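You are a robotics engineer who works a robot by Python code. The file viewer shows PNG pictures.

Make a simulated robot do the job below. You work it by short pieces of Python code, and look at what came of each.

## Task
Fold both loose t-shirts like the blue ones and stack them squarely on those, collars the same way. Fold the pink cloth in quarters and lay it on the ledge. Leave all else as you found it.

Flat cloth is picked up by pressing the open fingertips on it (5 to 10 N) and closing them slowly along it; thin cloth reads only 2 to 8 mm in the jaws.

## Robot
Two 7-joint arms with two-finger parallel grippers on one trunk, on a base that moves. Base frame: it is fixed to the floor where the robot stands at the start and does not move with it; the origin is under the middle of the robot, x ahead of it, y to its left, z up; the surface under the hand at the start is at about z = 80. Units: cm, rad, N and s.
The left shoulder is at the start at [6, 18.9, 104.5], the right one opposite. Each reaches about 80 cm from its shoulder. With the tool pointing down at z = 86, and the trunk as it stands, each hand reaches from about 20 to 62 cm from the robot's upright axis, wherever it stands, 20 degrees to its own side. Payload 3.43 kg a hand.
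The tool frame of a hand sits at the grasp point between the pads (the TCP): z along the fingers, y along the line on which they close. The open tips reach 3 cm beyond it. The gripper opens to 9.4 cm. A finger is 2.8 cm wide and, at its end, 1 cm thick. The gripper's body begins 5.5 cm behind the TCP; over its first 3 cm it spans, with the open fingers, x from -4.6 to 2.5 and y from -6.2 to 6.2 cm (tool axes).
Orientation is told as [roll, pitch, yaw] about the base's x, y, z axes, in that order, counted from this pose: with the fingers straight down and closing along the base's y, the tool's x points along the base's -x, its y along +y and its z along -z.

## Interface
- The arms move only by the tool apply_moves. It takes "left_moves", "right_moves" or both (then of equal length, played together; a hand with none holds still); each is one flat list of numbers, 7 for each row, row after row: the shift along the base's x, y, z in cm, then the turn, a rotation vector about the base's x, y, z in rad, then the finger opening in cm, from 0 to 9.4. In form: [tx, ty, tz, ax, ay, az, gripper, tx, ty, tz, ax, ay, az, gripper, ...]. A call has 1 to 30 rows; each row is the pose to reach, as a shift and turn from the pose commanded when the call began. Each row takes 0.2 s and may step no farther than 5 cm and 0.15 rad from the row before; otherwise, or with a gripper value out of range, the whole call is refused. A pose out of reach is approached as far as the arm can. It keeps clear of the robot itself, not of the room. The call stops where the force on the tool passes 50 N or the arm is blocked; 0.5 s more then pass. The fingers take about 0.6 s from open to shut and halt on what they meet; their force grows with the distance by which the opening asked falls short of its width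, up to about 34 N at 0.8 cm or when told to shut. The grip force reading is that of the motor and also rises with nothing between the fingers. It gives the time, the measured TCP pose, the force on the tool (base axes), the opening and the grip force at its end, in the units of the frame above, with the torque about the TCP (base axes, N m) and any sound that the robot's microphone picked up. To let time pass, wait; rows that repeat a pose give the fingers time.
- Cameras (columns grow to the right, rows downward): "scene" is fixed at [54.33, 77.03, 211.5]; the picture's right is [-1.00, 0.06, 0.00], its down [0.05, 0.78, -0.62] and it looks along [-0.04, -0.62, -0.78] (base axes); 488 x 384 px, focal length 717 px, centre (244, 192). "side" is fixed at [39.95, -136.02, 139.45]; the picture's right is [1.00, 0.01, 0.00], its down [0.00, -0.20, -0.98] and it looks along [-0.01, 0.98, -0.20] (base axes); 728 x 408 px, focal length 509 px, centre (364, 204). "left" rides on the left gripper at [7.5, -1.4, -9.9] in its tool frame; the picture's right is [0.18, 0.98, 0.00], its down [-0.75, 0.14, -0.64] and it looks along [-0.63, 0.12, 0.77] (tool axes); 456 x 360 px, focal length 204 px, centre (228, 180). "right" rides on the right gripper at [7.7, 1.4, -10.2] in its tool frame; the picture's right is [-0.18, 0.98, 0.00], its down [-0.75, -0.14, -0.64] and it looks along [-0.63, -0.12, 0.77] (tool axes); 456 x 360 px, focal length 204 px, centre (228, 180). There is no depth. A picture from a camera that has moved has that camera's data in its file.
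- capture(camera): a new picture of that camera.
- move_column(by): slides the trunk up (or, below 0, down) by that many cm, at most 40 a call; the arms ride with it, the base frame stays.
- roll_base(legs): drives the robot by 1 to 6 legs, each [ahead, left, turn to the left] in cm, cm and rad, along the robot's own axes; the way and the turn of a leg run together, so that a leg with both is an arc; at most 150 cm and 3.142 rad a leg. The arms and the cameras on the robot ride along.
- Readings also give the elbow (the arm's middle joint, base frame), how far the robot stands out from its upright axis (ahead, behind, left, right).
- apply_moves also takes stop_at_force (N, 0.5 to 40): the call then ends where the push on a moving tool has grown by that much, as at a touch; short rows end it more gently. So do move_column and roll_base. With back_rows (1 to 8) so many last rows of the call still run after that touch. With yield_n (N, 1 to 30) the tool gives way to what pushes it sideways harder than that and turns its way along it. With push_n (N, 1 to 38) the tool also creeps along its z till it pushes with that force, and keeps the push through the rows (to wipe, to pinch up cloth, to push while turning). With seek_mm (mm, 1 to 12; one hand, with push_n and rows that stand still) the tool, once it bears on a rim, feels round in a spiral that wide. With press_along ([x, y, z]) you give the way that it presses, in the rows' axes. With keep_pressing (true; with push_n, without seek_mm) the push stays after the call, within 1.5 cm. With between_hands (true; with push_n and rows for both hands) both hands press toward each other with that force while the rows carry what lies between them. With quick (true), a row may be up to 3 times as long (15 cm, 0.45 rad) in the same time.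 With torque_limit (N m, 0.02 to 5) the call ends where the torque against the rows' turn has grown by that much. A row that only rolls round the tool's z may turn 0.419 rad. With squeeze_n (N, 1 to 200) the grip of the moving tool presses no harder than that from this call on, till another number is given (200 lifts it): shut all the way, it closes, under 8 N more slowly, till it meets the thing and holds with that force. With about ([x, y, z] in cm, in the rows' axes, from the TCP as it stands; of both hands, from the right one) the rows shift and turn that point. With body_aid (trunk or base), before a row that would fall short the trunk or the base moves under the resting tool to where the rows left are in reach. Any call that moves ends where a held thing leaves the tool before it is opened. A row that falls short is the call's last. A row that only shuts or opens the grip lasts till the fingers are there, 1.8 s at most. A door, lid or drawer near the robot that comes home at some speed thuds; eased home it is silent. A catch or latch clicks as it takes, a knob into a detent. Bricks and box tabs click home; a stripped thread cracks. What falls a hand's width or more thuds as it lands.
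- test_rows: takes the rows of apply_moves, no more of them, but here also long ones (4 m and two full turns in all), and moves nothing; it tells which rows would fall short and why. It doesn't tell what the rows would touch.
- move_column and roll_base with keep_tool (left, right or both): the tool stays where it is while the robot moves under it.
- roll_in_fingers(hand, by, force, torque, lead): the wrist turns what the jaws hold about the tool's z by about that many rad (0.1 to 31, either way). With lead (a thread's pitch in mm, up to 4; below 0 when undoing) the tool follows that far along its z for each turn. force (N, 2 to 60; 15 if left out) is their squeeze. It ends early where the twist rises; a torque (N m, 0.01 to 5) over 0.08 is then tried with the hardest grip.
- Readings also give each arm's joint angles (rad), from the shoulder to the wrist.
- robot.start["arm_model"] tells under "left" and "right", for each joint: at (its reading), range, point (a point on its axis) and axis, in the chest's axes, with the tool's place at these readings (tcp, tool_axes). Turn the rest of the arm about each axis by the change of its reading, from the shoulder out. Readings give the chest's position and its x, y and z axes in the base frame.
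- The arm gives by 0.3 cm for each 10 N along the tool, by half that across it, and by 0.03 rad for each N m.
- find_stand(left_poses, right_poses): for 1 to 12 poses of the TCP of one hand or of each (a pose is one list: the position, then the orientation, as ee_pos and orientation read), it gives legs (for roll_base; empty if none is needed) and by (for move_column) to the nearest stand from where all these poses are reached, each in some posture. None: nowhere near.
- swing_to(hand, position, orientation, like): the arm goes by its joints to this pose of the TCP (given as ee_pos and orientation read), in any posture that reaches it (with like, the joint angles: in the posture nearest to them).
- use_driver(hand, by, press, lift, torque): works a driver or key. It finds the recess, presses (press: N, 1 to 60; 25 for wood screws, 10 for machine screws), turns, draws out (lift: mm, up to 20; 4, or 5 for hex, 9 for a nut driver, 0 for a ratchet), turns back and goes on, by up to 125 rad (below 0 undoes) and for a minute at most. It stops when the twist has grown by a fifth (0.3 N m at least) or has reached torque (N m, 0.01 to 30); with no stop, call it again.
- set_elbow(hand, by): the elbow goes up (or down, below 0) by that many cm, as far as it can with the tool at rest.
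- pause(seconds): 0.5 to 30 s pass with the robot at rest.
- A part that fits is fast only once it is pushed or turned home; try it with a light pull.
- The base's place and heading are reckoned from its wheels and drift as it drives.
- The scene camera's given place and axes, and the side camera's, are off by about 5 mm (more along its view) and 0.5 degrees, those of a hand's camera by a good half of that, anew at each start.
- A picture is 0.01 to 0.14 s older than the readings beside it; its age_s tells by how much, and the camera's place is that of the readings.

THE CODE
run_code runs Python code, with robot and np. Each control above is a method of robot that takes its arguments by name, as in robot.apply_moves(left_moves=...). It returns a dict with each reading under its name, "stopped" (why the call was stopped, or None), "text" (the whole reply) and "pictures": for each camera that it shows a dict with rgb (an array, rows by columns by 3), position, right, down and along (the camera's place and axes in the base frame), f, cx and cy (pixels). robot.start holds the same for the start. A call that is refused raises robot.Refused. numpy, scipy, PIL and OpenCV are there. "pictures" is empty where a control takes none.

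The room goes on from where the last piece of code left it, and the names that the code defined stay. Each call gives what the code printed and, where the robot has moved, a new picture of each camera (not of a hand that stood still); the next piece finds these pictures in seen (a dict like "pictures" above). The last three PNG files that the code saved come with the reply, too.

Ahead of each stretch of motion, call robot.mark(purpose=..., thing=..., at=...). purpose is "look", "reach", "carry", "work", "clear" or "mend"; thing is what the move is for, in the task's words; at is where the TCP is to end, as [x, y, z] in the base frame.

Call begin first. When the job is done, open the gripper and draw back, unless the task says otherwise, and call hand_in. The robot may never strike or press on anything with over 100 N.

Request:
begin()

```text
The code runs in /workdir/runs/start0.
clock: 0.0
left_ee_pos: [42.67, 20.08, 100.06]
left_orientation: [0.002, 0.001, 0.002]
left_force: [0.0, 0.0, 0.0]
left_torque: [0.0, 0.0, 0.0]
left_finger_gap: 9.4
left_grip_force: 0.1
left_joint angles: [0.031, 0.173, 0.25, 1.754, -0.003, 0.965, -0.028]
left_elbow: [18.4, 19.31, 133.2]
right_ee_pos: [32.9, -12.54, 99.93]
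right_orientation: [-0.005, -0.007, -0.002]
right_force: [0.0, 0.0, 0.0]
right_torque: [0.0, 0.0, 0.0]
right_finger_gap: 9.4
right_grip_force: 0.0
right_joint angles: [-0.236, 0.094, -0.089, 2.302, -0.009, 0.826, 0.243]
right_elbow: [10.91, -17.71, 136.11]
trunk travel left (down, up): [-61.7, 37.3]
robot x, y, heading: [-0.06, 0.08, -0.001]
stands out: [47.0, 23.0, 26.0, 27.0]
chest position: [0.11, 0.02, 104.44]
chest axes: [[1.0, 0.0, -0.001], [0.0, 1.0, -0.0002], [0.001, 0.0002, 1.0]]
at 0 s; pictures: scene, right, left, side
```

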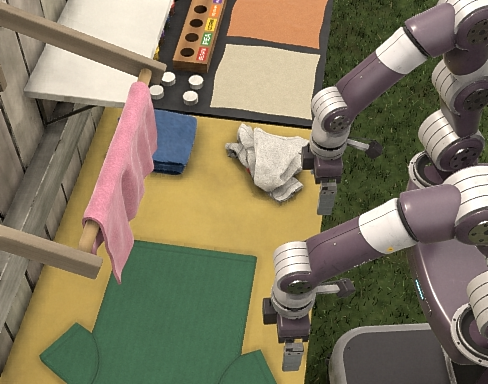

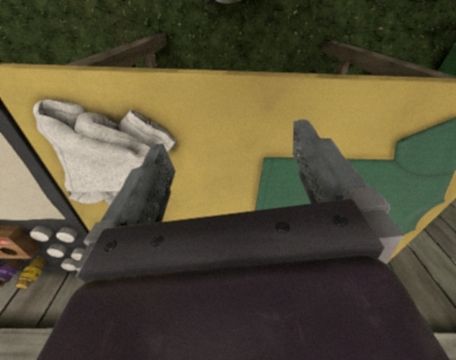

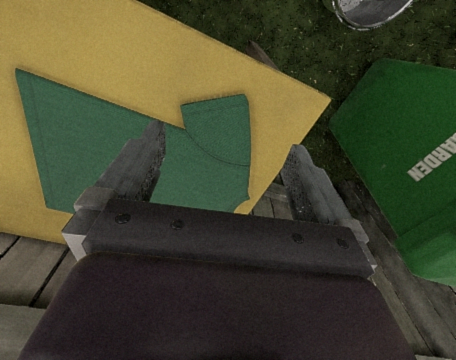

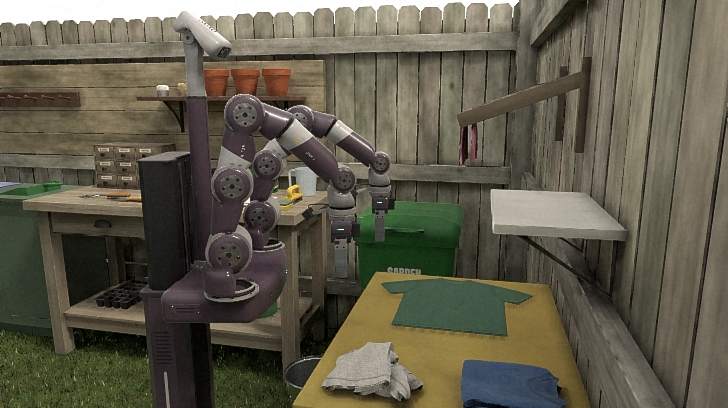

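```python
from PIL import Image, ImageDraw
import cv2, json
S=robot.start
print(S.keys())
P0=S['pictures']
for k,p in P0.items():
    print(k,{a:(np.round(b,4).tolist() if a!='rgb' else b.shape) for a,b in p.items()})
def up(p,name,box=None,s=3):
    rgb=p['rgb'] if isinstance(p,dict) else p
    im=Image.fromarray(np.asarray(rgb).astype(np.uint8))
    if box: im=im.crop(box)
    im=im.resize((int(im.width*s),int(im.height*s)),Image.BICUBIC)
    im.save(name); return im
up(P0['scene'],'scene.png',s=3)
up(P0['side'],'side.png',box=(280,30,728,408),s=3)
print(json.dumps(S['arm_model'],default=lambda o:np.round(o,3).tolist()))
```

```text
dict_keys(['stopped', 'text', 'clock', 'left_ee_pos', 'left_orientation', 'left_force', 'left_torque', 'left_finger_gap', 'left_grip_force', 'left_joint angles', 'left_elbow', 'right_ee_pos', 'right_orientation', 'right_force', 'right_torque', 'right_finger_gap', 'right_grip_force', 'right_joint angles', 'right_elbow', 'trunk travel left (down, up)', 'robot x, y, heading', 'stands out', 'chest position', 'chest axes', 'pictures', 'arm_model'])
scene {'position': [54.33, 77.03, 211.5], 'right': [-0.9981, 0.0613, 0.0], 'down': [0.0479, 0.7793, -0.6248], 'along': [-0.0383, -0.6236, -0.7808], 'f': 716.6, 'cx': 244.0, 'cy': 192.0, 'age_s': 0.082, 'rgb': (384, 488, 3)}
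right {'position': [25.21, -11.13, 110.03], 'right': [0.1842, 0.9829, -0.0026], 'down': [0.7486, -0.1386, 0.6484], 'along': [0.637, -0.1215, -0.7613], 'f': 203.8, 'cx': 228.0, 'cy': 180.0, 'age_s': 0.034, 'rgb': (360, 456, 3)}
left {'position': [35.17, 18.68, 110.08], 'right': [-0.1873, 0.9823, 0.0026], 'down': [0.7534, 0.1421, 0.642], 'along': [0.6302, 0.1223, -0.7666], 'f': 203.8, 'cx': 228.0, 'cy': 180.0, 'age_s': 0.039, 'rgb': (360, 456, 3)}
side {'position': [39.95, -136.02, 139.45], 'right': [0.9999, 0.0114, 0.0], 'down': [0.0023, -0.2036, -0.9791], 'along': [-0.0111, 0.979, -0.2036], 'f': 508.9, 'cx': 364.0, 'cy': 204.0, 'age_s': 0.046, 'rgb': (408, 728, 3)}
{"left": {"at": [0.03142, 0.17296, 0.24923, 1.75423, -0.00279, 0.96587, -0.02775], "range": [[-2.25147, 2.25147], [-0.31416, 2.70526], [-0.45379, 1.65806], [0.03491, 2.56563], [-2.86234, 2.86234], [-2.00713, 0.95993], [-3.00197, 3.00197]], "point": [[5.9, 18.87, -9.95], [5.89, 18.87, 0.05], [8.61, 18.95, 15.69], [18.26, 19.25, 28.76], [27.34, 19.54, 26.7], [42.47, 20.01, 16.24], [42.47, 20.03, 9.24]], "axis": [[-0.001, -0.0002, 1.0], [-0.0314, 0.9995, 0.0001], [-0.0314, 0.9995, 0.0001], [-0.0314, 0.9995, 0.0001], [-0.8224, -0.0259, 0.5684], [-0.0298, 0.9996, 0.0024], [-0.0002, -0.0024, 1.0]], "slides": [false, false, false, false, false, false, false], "tcp": [42.48, 20.06, -4.26], "tool_axes": [[-1.0, -0.0022, -0.0002], [-0.0022, 1.0, 0.0024], [0.0002, 0.0024, -1.0]]}, "right": {"at": [-0.23632, 0.09495, -0.08814, 2.30279, -0.00838, 0.82606, 0.2433], "range": [[-2.25147, 2.25147], [-0.31416, 2.70526], [-0.45379, 1.65806], [0.03491, 2.56563], [-2.86234, 2.86234], [-2.00713, 0.95993], [-3.00197, 3.00197]], "point": [[5.9, -18.9, -9.96], [5.89, -18.9, 0.04], [7.34, -18.55, 15.85], [10.8, -17.72, 31.71], [19.29,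 -15.67, 28.45], [32.53, -12.48, 16.08], [32.58, -12.52, 9.08]], "axis": [[0.001, 0.0002, -1.0], [-0.2341, 0.9722, -0.0001], [-0.2341, 0.9722, -0.0001], [-0.2341, 0.9722, -0.0001], [0.7195, 0.1732, -0.6725], [-0.2396, 0.9709, -0.0063], [0.0085, -0.0044, -1.0]], "slides": [false, false, false, false, false, false, false], "tcp": [32.7, -12.57, -4.42], "tool_axes": [[-1.0, 0.0012, -0.0085], [0.0013, 1.0, -0.0044], [0.0085, -0.0044, -1.0]]}}
at 0 s; pictures: scene.png, side.png
```

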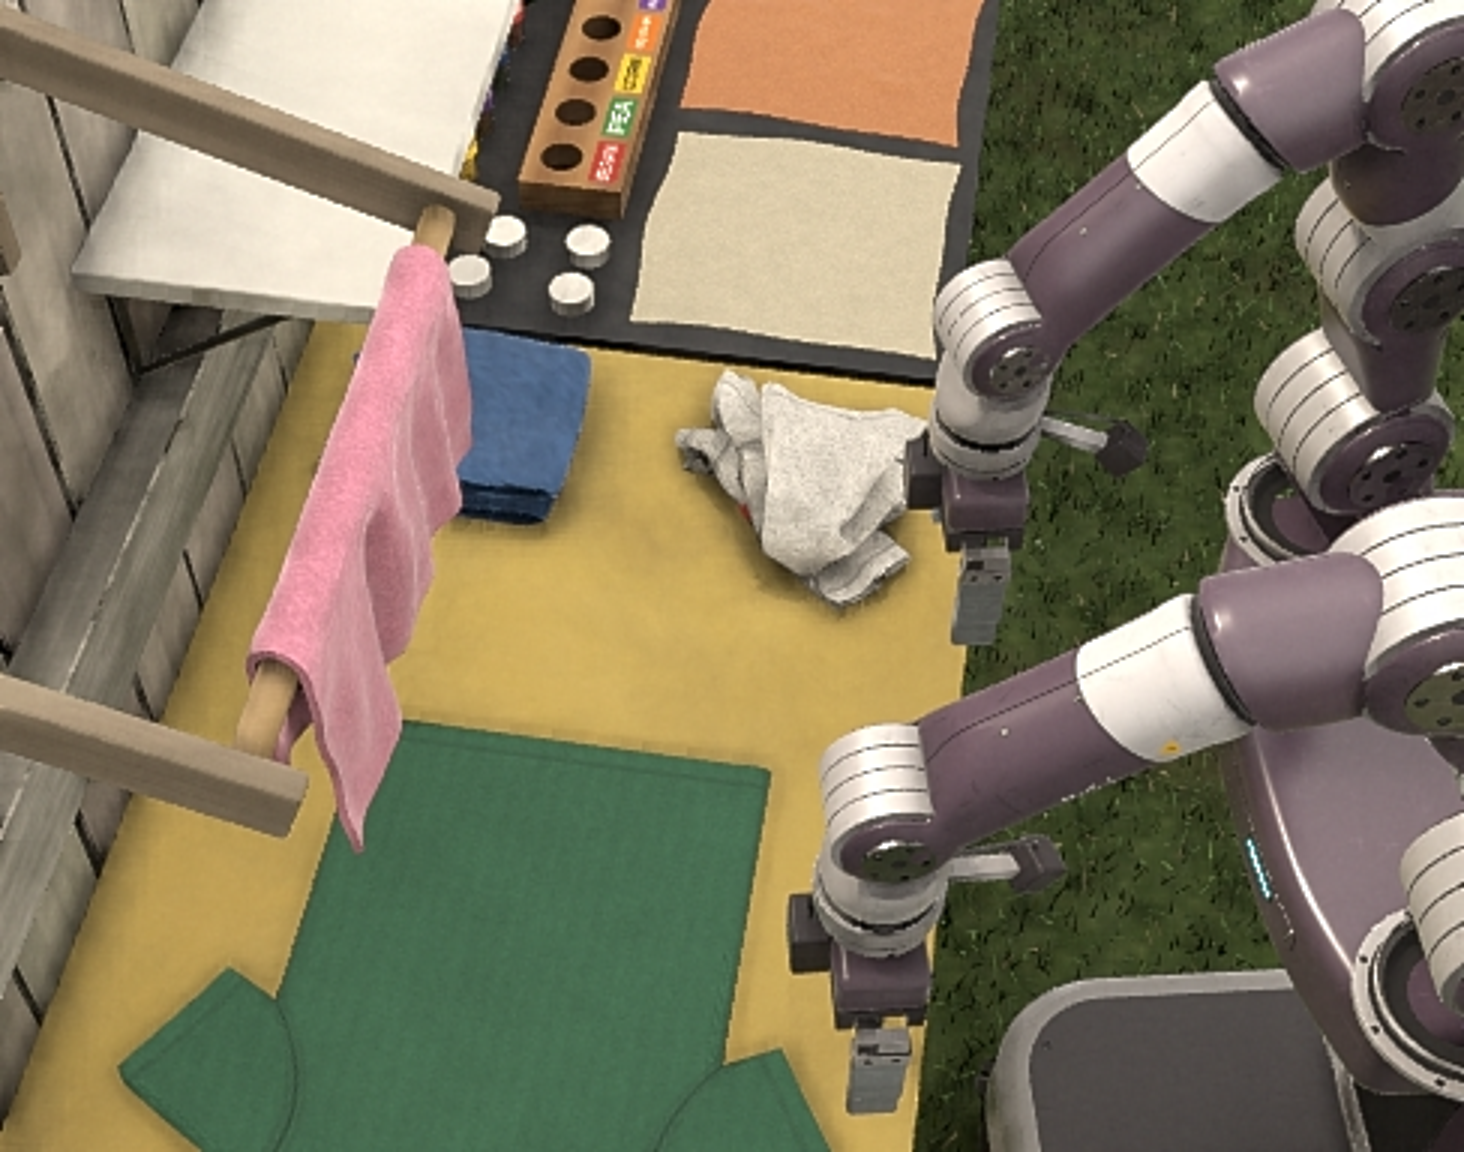

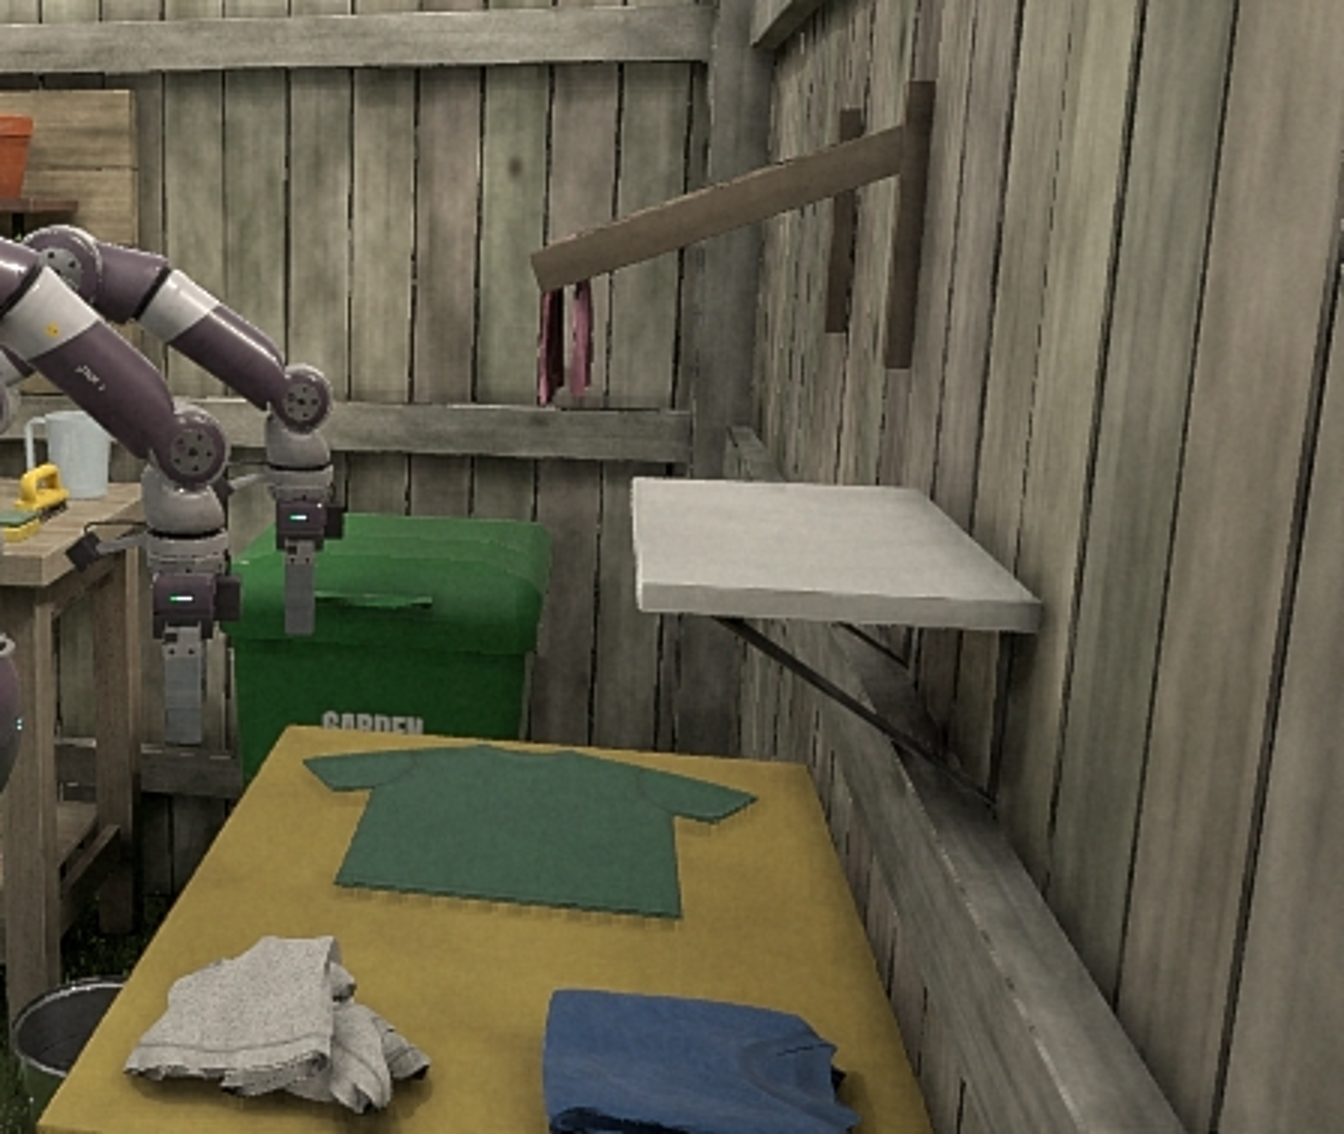

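```python
def cam(p):
    return np.array(p['position'],float),np.array(p['right'],float),np.array(p['down'],float),np.array(p['along'],float),p['f'],p['cx'],p['cy']
def proj(p,X):
    o,r,d,a,f,cx,cy=cam(p); X=np.asarray(X,float)-o
    z=X@a
    return np.stack([cx+f*(X@r)/z, cy+f*(X@d)/z],-1)
def ray(p,u,v):
    o,r,d,a,f,cx,cy=cam(p); w=a+r*(u-cx)/f+d*(v-cy)/f
    return o,w/np.linalg.norm(w)
def onz(p,u,v,z=80):
    o,w=ray(p,u,v); return o+w*(z-o[2])/w[2]
def tri(*obs):
    A=np.zeros((3,3));b=np.zeros(3);R=[]
    for p,u,v in obs:
        o,w=ray(p,u,v); M=np.eye(3)-np.outer(w,w); A+=M;b+=M@o;R.append((o,M))
    X=np.linalg.solve(A,b)
    return X,[round(float(np.linalg.norm(M@(X-o))),2) for o,M in R]
def ortho(p,name=None,xr=(20,100),yr=(-70,70),z=80,s=9,grid=10,pts=None):
    # picture: up = +x, left = +y
    H=int((xr[1]-xr[0])*s);W=int((yr[1]-yr[0])*s)
    xs=xr[1]-(np.arange(H)+.5)/s; ys=yr[1]-(np.arange(W)+.5)/s
    X=np.stack(np.broadcast_arrays(xs[:,None],ys[None,:],np.full((1,1),float(z))),-1)
    uv=proj(p,X); o,r,d,a,*_=cam(p); bad=((X-o)@a)<=0.5
    uv[bad]=-10
    img=cv2.remap(np.asarray(p['rgb']).astype(np.uint8),(uv[...,0]-.5).astype(np.float32),(uv[...,1]-.5).astype(np.float32),cv2.INTER_CUBIC)
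    im=Image.fromarray(img); D=ImageDraw.Draw(im,'RGBA')
    if grid:
        for x in np.arange(np.ceil(xr[0]/grid)*grid,xr[1]+.01,grid):
            D.line([(0,(xr[1]-x)*s),(W,(xr[1]-x)*s)],fill=(255,255,255,70)); D.text((2,(xr[1]-x)*s+1),f'x{x:g}',fill=(255,0,0,255))
        for y in np.arange(np.ceil(yr[0]/grid)*grid,yr[1]+.01,grid):
            D.line([((yr[1]-y)*s,0),((yr[1]-y)*s,H)],fill=(255,255,255,70)); D.text(((yr[1]-y)*s+2,2),f'y{y:g}',fill=(255,0,0,255))
    if pts is not None:
        for q in pts:
            c=((yr[1]-q[1])*s,(xr[1]-q[0])*s); D.ellipse([c[0]-3,c[1]-3,c[0]+3,c[1]+3],outline=(255,0,0,255))
    if name: im.save(name)
    return im
ortho(P0['scene'],'o1.png');ortho(P0['side'],'o2.png')
a=ortho(P0['left']);b=ortho(P0['right'])
def vstack(ims,name):
    W=max(i.width for i in ims);H=sum(i.height for i in ims);o=Image.new('RGB',(W,H));y=0
    for i in ims:o.paste(i,(0,y));y+=i.height
    o.save(name)
def hstack(ims,name):
    W=sum(i.width for i in ims);H=max(i.height for i in ims);o=Image.new('RGB',(W,H));x=0
    for i in ims:o.paste(i,(x,0));x+=i.width
    o.save(name)
vstack([a,b],'o3.png')
```

```text
at 0 s; pictures: o1.png, o2.png, o3.png
```

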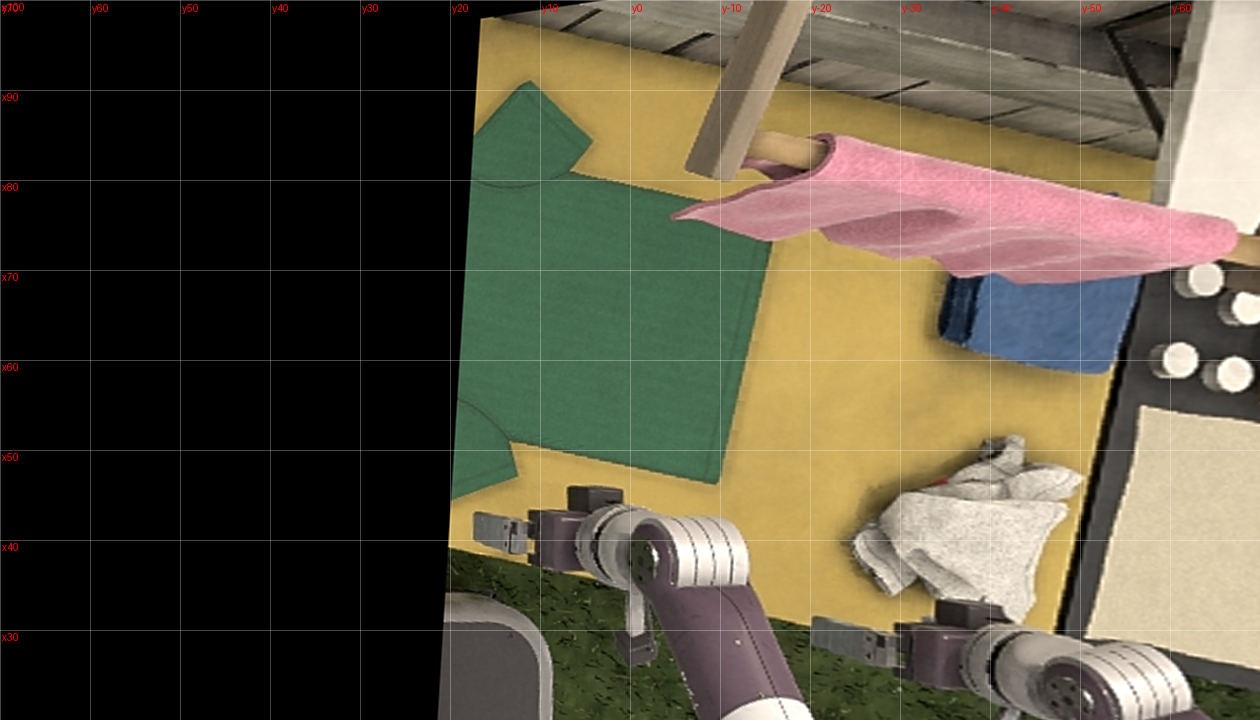

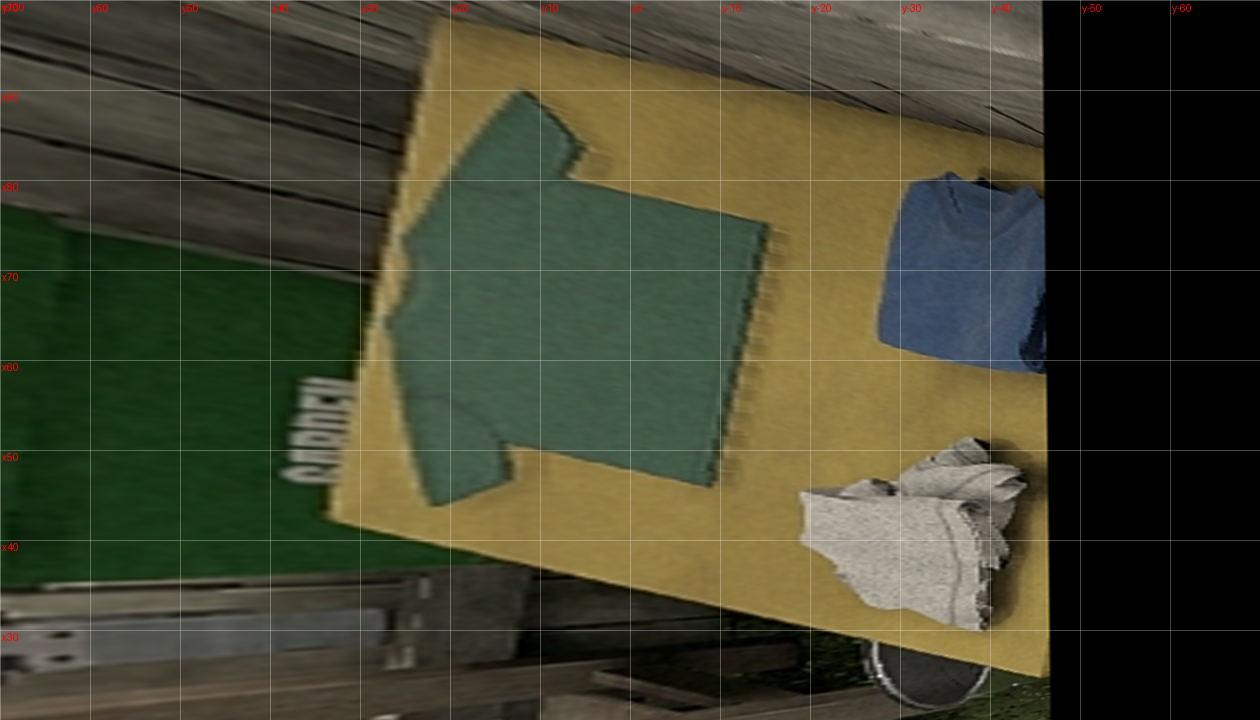

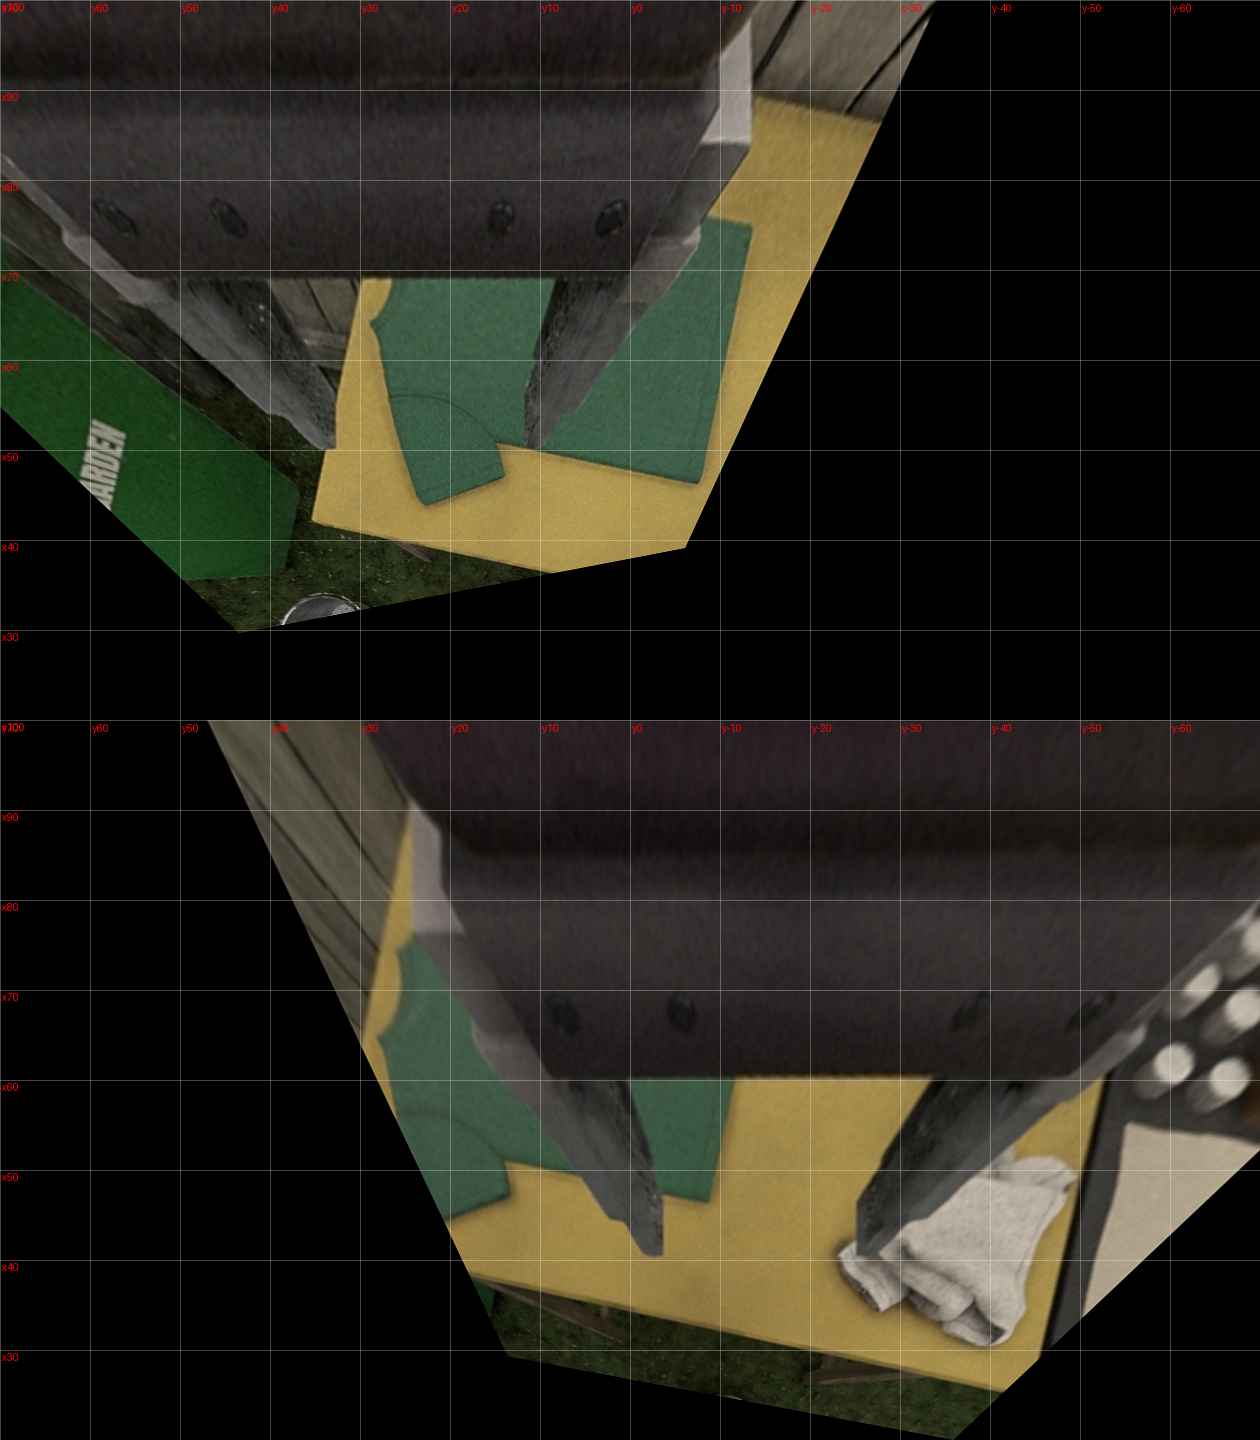

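```python
def multi(c,n=8):
    ps=[]
    for i in range(n):
        r=robot.capture(camera=c); ps.append(r['pictures'][c])
    p=dict(ps[-1]); p['rgb']=np.mean([q['rgb'].astype(float) for q in ps],0).round().astype(np.uint8); return p
sd=multi('side'); sc=multi('scene')
def gam(im,g=0.7):
    a=np.asarray(im).astype(float)/255; return Image.fromarray((255*a**g).astype(np.uint8))
a=gam(up(sd,'a.png',box=(450,350,580,408),s=10)); b=gam(up(sd,'a.png',box=(310,330,440,408),s=10))
vstack([a,b],'z1.png')
a=gam(up(sc,'a.png',box=(110,100,210,190),s=7)); b=up(sc,'a.png',box=(215,115,325,210),s=7)
hstack([a,b],'z2.png')
gam(up(sd,'a.png',box=(370,265,545,345),s=8)).save('z3.png')
```

```text
at 0 s; pictures: z2.png, a.png, z3.png
```

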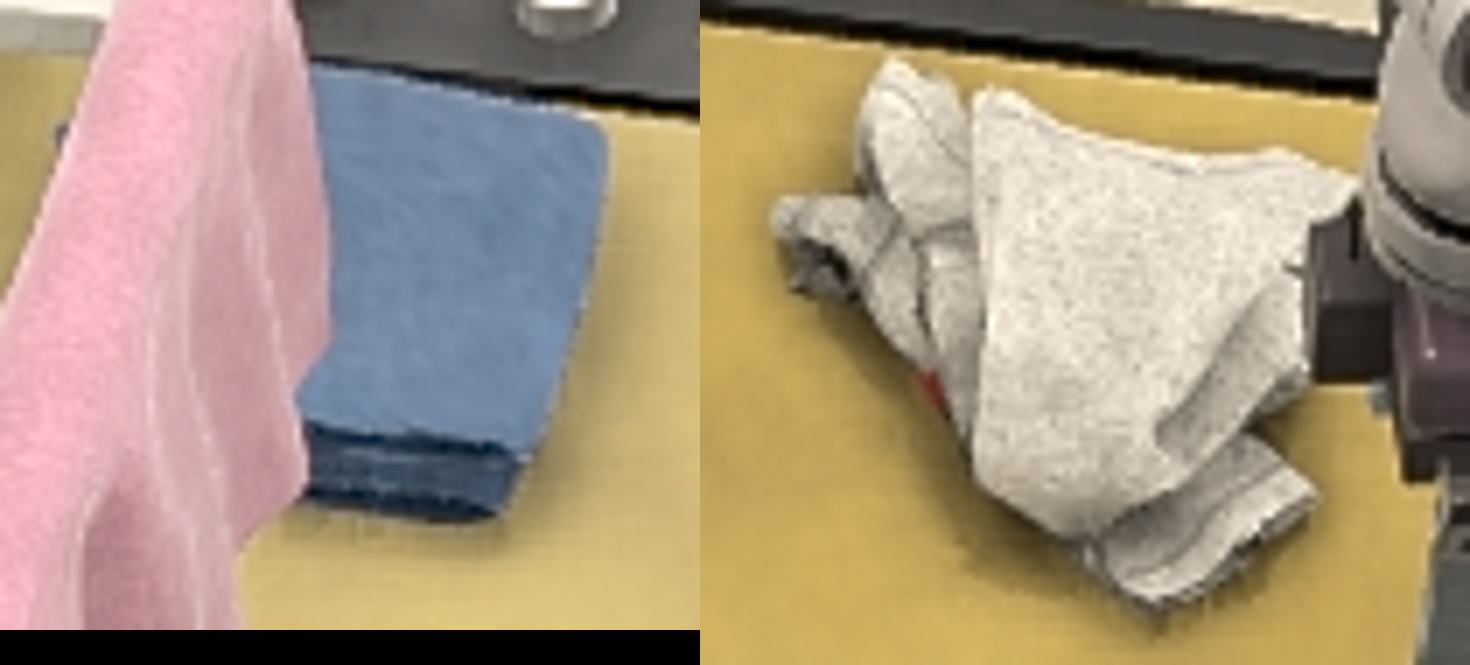

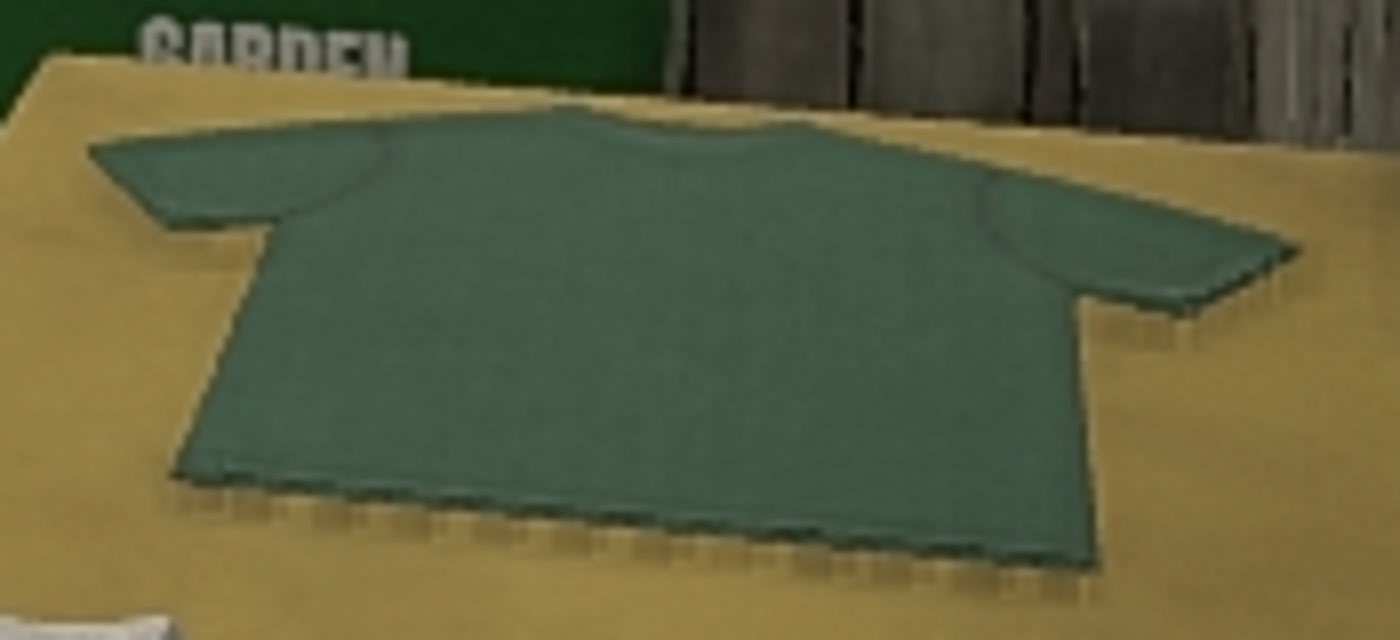

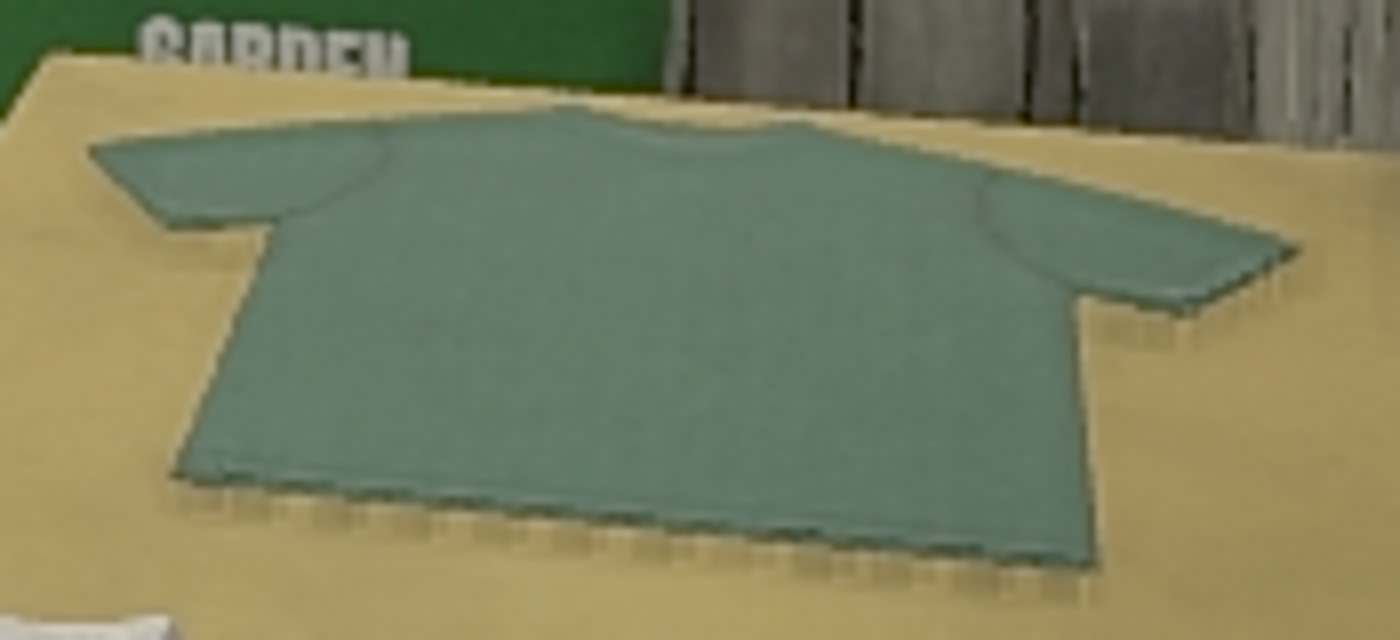

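View /workdir/runs/start0/z1.png

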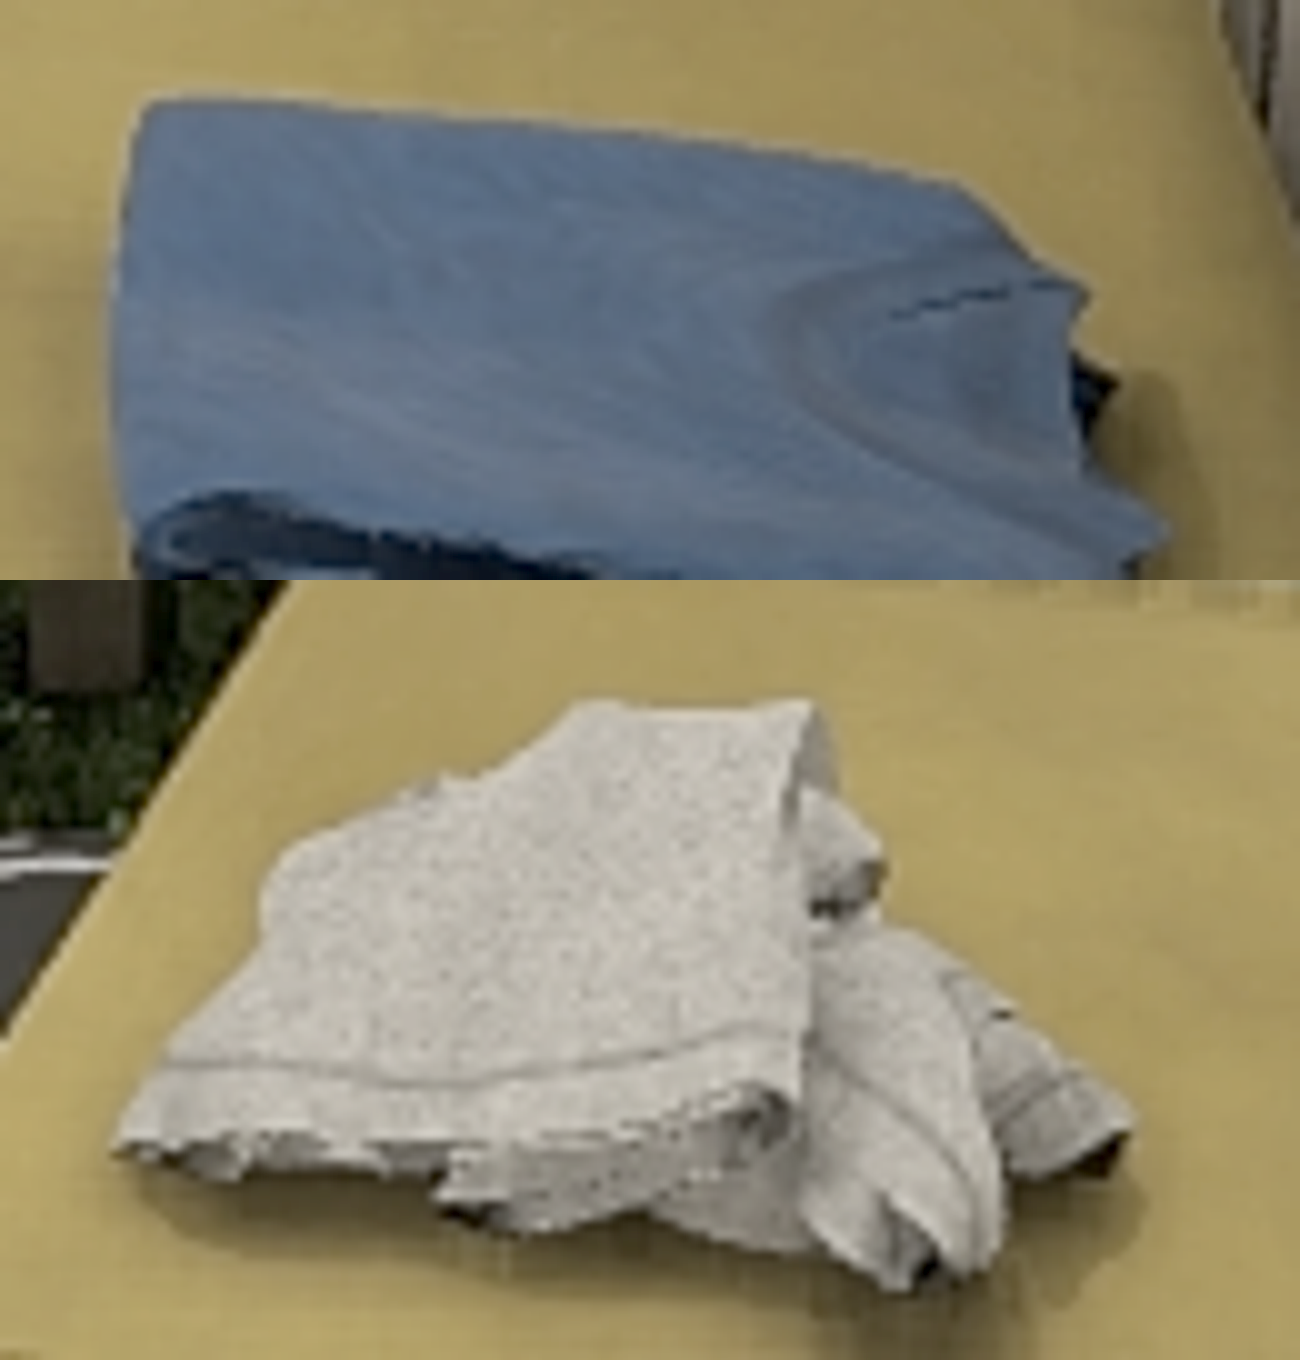

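```python
def crop(p,box,s,g=0.8,grid=10):
    rgb=p['rgb']; im=Image.fromarray(np.asarray(rgb).astype(np.uint8)).crop(box)
    im=gam(im.resize((int(im.width*s),int(im.height*s)),Image.BICUBIC),g)
    if grid:
        D=ImageDraw.Draw(im,'RGBA')
        for u in range(int(np.ceil(box[0]/grid)*grid),box[2],grid):
            D.line([((u-box[0])*s,0),((u-box[0])*s,im.height)],fill=(0,255,255,50)); D.text(((u-box[0])*s+1,0),str(u),fill=(255,0,0,255))
        for v in range(int(np.ceil(box[1]/grid)*grid),box[3],grid):
            D.line([(0,(v-box[1])*s),(im.width,(v-box[1])*s)],fill=(0,255,255,50)); D.text((0,(v-box[1])*s+1),str(v),fill=(255,0,0,255))
    return im
TH=-0.21
def T(X):
    X=np.asarray(X,float); c,s=np.cos(TH),np.sin(TH); o=X.copy(); o[...,0]=c*X[...,0]+s*X[...,1]; o[...,1]=-s*X[...,0]+c*X[...,1]; return o
def B(U):
    U=np.asarray(U,float); c,s=np.cos(TH),np.sin(TH); o=U.copy(); o[...,0]=c*U[...,0]-s*U[...,1]; o[...,1]=s*U[...,0]+c*U[...,1]; return o
np.set_printoptions(precision=2,suppress=True,linewidth=160)
X,e=tri((sc,25,90),(sd,586.5,193));print('ledge far wall corner',X,T(X),e)
zl=X[2]
for n,(u,v) in dict(a=(491,189.5),b=(586.5,193),c=(492.5,224),d=(627,230.5)).items():
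    print(n,T(onz(sd,u,v,zl)))
print('scene ledge front edge',T(onz(sc,172,0,zl)),T(onz(sc,152,58,zl)),T(onz(sc,124,102,zl)))
crop(sd,(440,40,640,280),5).save('z1.png')
crop(sc,(0,0,200,300),5).save('z2.png')
# table corners
for p,pts in ((sd,[(376,272),(549,285),(293,405)]),(sc,[(305,384),(322,216),(0,378),(105,108),(200,116),(311,129)]),(P0['left'],[(332,97),(132,0)])):
    print([T(onz(p,u,v,80)) for u,v in pts])
```

```text
ledge far wall corner [ 88.77 -23.51 118.87] [ 91.72  -4.49 118.87] [0.36, 0.36]
a [ 70.62  -5.74 118.87]
b [ 91.19  -5.63 118.87]
c [ 70.25 -39.45 118.87]
d [ 91.   -39.15 118.87]
scene ledge front edge [ 70.74 -35.64 118.87] [ 70.72 -17.03 118.87] [ 73.04  -4.35 118.87]
[array([34.37, 41.3 , 80.  ]), array([91.71, 41.25, 80.  ]), array([ 33.85, -39.5 ,  80.  ])]
[array([33.94, 27.92, 80.  ]), array([ 33.97, -13.09,  80.  ]), array([92.76, 35.48, 80.  ]), array([ 92.45, -39.65,  80.  ]), array([ 67.54, -40.45,  80.  ]), array([ 38.93, -40.08,  80.  ])]
[array([33.58, 43.2 , 80.  ]), array([33.86, 15.58, 80.  ])]
at 0 s; pictures: z1.png, z2.png
```

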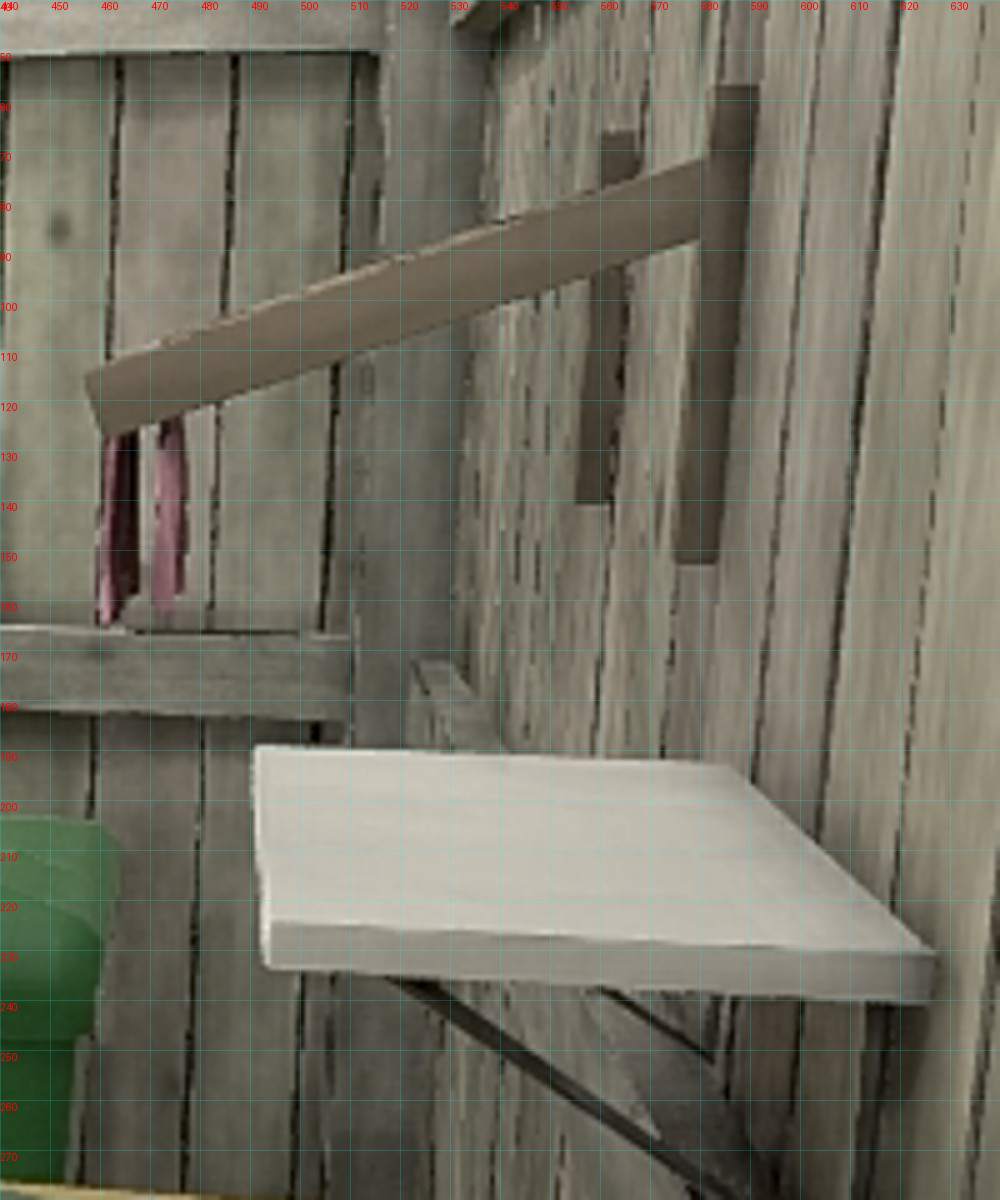

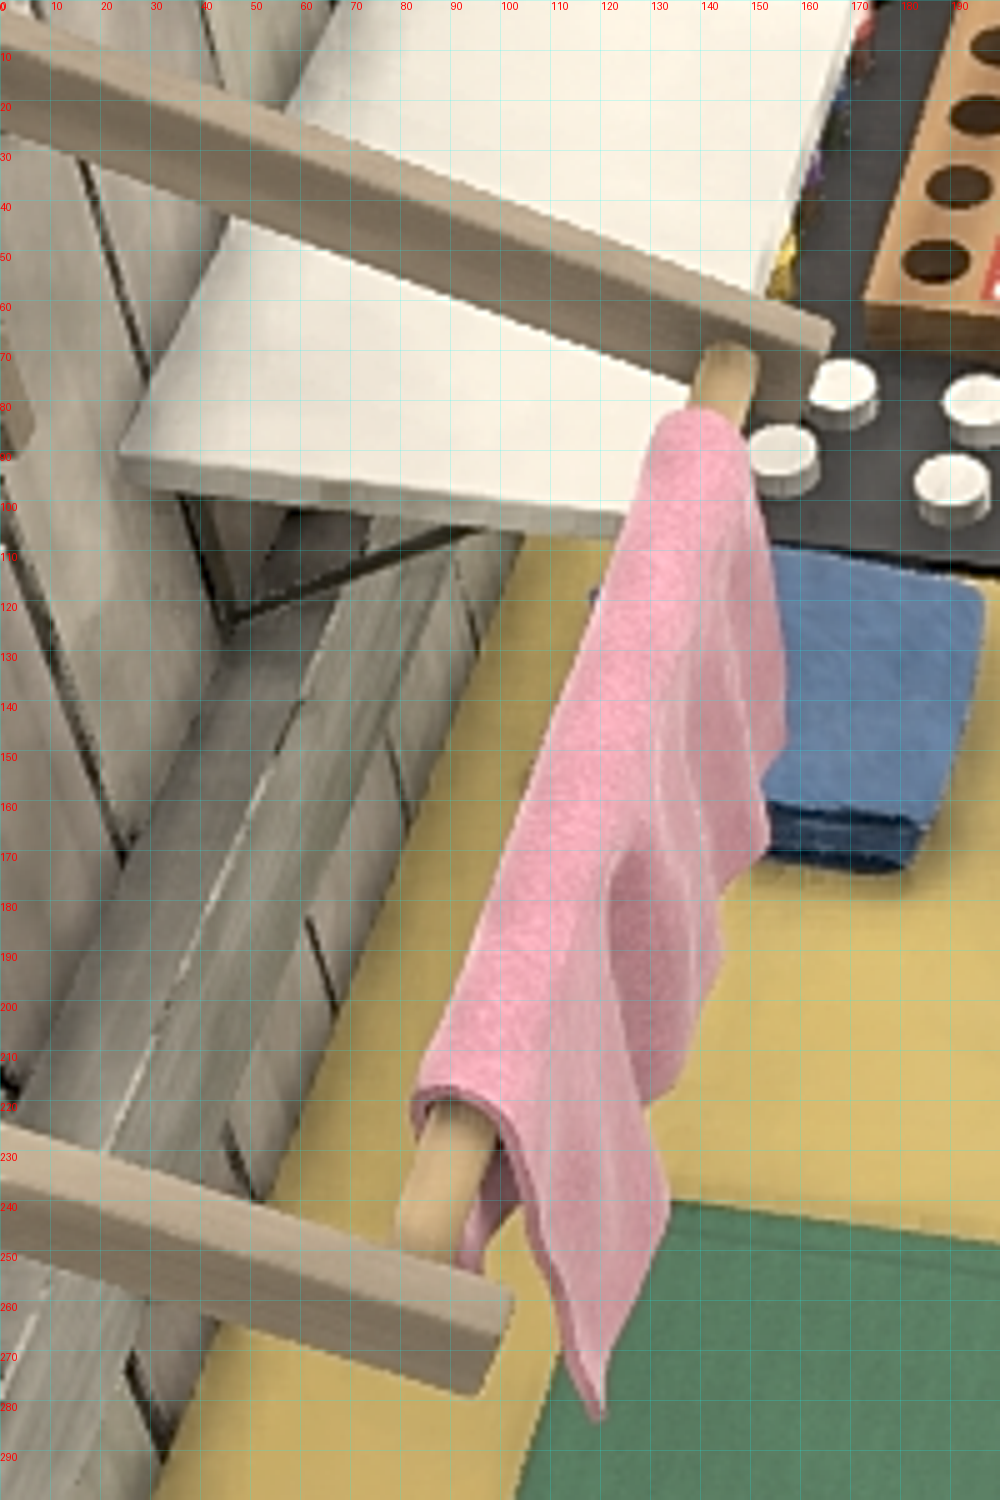

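```python
X,e=tri((sc,166.5,65.5),(sd,457,115));print('bracket end top',T(X),e)
X,e=tri((sc,161,84),(sd,460.5,127.5));print('bracket end bottom',T(X),e)
X,e=tri((sc,120,283),(sd,461,165));print('pink front-left corner',T(X),e)
def onu(p,uu,vv,U):
    o,w=ray(p,uu,vv); o=T(o);w=T(w); return o+w*(U-o[0])/w[0]
def onv(p,uu,vv,V):
    o,w=ray(p,uu,vv); o=T(o);w=T(w); return o+w*(V-o[1])/w[1]
for U in (65,66,67):
    print(U,'rod ends',onu(sc,145,72,U),onu(sc,86,249,U),'cloth top ends',onu(sc,139,82,U),onu(sc,89,217,U))
print('blue')
X,e=tri((sc,185,164),(sd,465,360.5));print('near-left top',T(X),e)
X,e=tri((sc,196,119),(sd,464,403));print('near-right top',T(X),e)
X,e=tri((sc,118,120),(sd,567,403));print('collar right',T(X),e)
print('bottom near-left',T(onz(sc,181,174,80)))
for z in (83,84,85):
    print(z,[T(onz(sd,u,v,z))[:2] for u,v in [(465,360.5),(545,368),(559,379),(567,403),(462,395),(527,383)]])
print('base front', [T(onz(sc,u,v,z)) for (u,v) in [(333,345),(328,380)] for z in (20,30)])
crop(sd,(120,0,420,408),3.2,grid=20).save('z1.png')
def ortT(p,name=None,ur=(28,98),vr=(-46,48),z=80,s=12,grid=5,pts=None,g=0.85):
    H=int((ur[1]-ur[0])*s);W=int((vr[1]-vr[0])*s)
    xs=ur[1]-(np.arange(H)+.5)/s; ys=vr[1]-(np.arange(W)+.5)/s
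    X=B(np.stack(np.broadcast_arrays(xs[:,None],ys[None,:],np.full((1,1),float(z))),-1))
    uv=proj(p,X); o,r,d,a,*_=cam(p); bad=((X-o)@a)<=0.5
    uv[bad]=-10
    img=cv2.remap(np.asarray(p['rgb']).astype(np.uint8),(uv[...,0]-.5).astype(np.float32),(uv[...,1]-.5).astype(np.float32),cv2.INTER_CUBIC)
    im=gam(Image.fromarray(img),g); D=ImageDraw.Draw(im,'RGBA')
    if grid:
        for x in np.arange(np.ceil(ur[0]/grid)*grid,ur[1]+.01,grid):
            D.line([(0,(ur[1]-x)*s),(W,(ur[1]-x)*s)],fill=(255,255,255,90 if x%10==0 else 40)); D.text((2,(ur[1]-x)*s+1),f'u{x:g}',fill=(255,0,0,255))
        for y in np.arange(np.ceil(vr[0]/grid)*grid,vr[1]+.01,grid):
            D.line([((vr[1]-y)*s,0),((vr[1]-y)*s,H)],fill=(255,255,255,90 if y%10==0 else 40)); D.text(((vr[1]-y)*s+2,2),f'v{y:g}',fill=(255,0,0,255))
    if pts is not None:
        for q in pts:
            c=((vr[1]-q[1])*s,(ur[1]-q[0])*s); D.ellipse([c[0]-3,c[1]-3,c[0]+3,c[1]+3],outline=(255,0,0,255))
    if name: im.save(name)
    return im
ortT(sd,'o1.png',z=80.4);ortT(sc,'o2.png',z=80.4)
```

```text
bracket end top [ 61.97   2.95 135.45] [0.05, 0.05]
bracket end bottom [ 62.88   4.06 132.39] [0.06, 0.06]
pink front-left corner [ 63.01  33.85 119.48] [0.68, 0.68]
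65 rod ends [ 65.     5.02 135.53] [ 65.    38.14 134.56] cloth top ends [ 65.     8.46 136.56] [ 65.    35.06 137.4 ]
66 rod ends [ 66.     2.09 132.81] [ 66.    36.4  131.81] cloth top ends [ 66.     5.66 133.88] [ 66.    33.21 134.74]
67 rod ends [ 67.    -0.83 130.09] [ 67.    34.66 129.05] cloth top ends [ 67.     2.86 131.2 ] [ 67.    31.36 132.09]
blue
near-left top [ 66.92 -20.83  83.61] [0.33, 0.33]
near-right top [ 67.23 -36.21  83.15] [0.36, 0.36]
collar right [ 86.15 -32.48  83.56] [0.44, 0.44]
bottom near-left [ 68.43 -20.63  80.  ]
83 [array([ 66.58, -19.83]), array([ 83.35, -19.31]), array([ 85.63, -23.25]), array([ 85.88, -31.81]), array([ 66.41, -33.48]), array([ 79.09, -26.26])]
84 [array([ 66.59, -21.68]), array([ 83.07, -21.17]), array([ 85.31, -25.05]), array([ 85.55, -33.45]), array([ 66.43, -35.09]), array([ 78.89, -28.  ])]
85 [array([ 66.61, -23.54]), array([ 82.79, -23.04]), array([ 84.99, -26.85]), array([ 85.22, -35.1 ]), array([ 66.45, -36.71]), array([ 78.68, -29.75])]
base front [array([ 25.56, -12.09,  20.  ]), array([26.17, -6.93, 30.  ]), array([26.19, -1.04, 20.  ]), array([26.76,  3.54, 30.  ])]
at 0 s; pictures: z1.png, o1.png, o2.png
```

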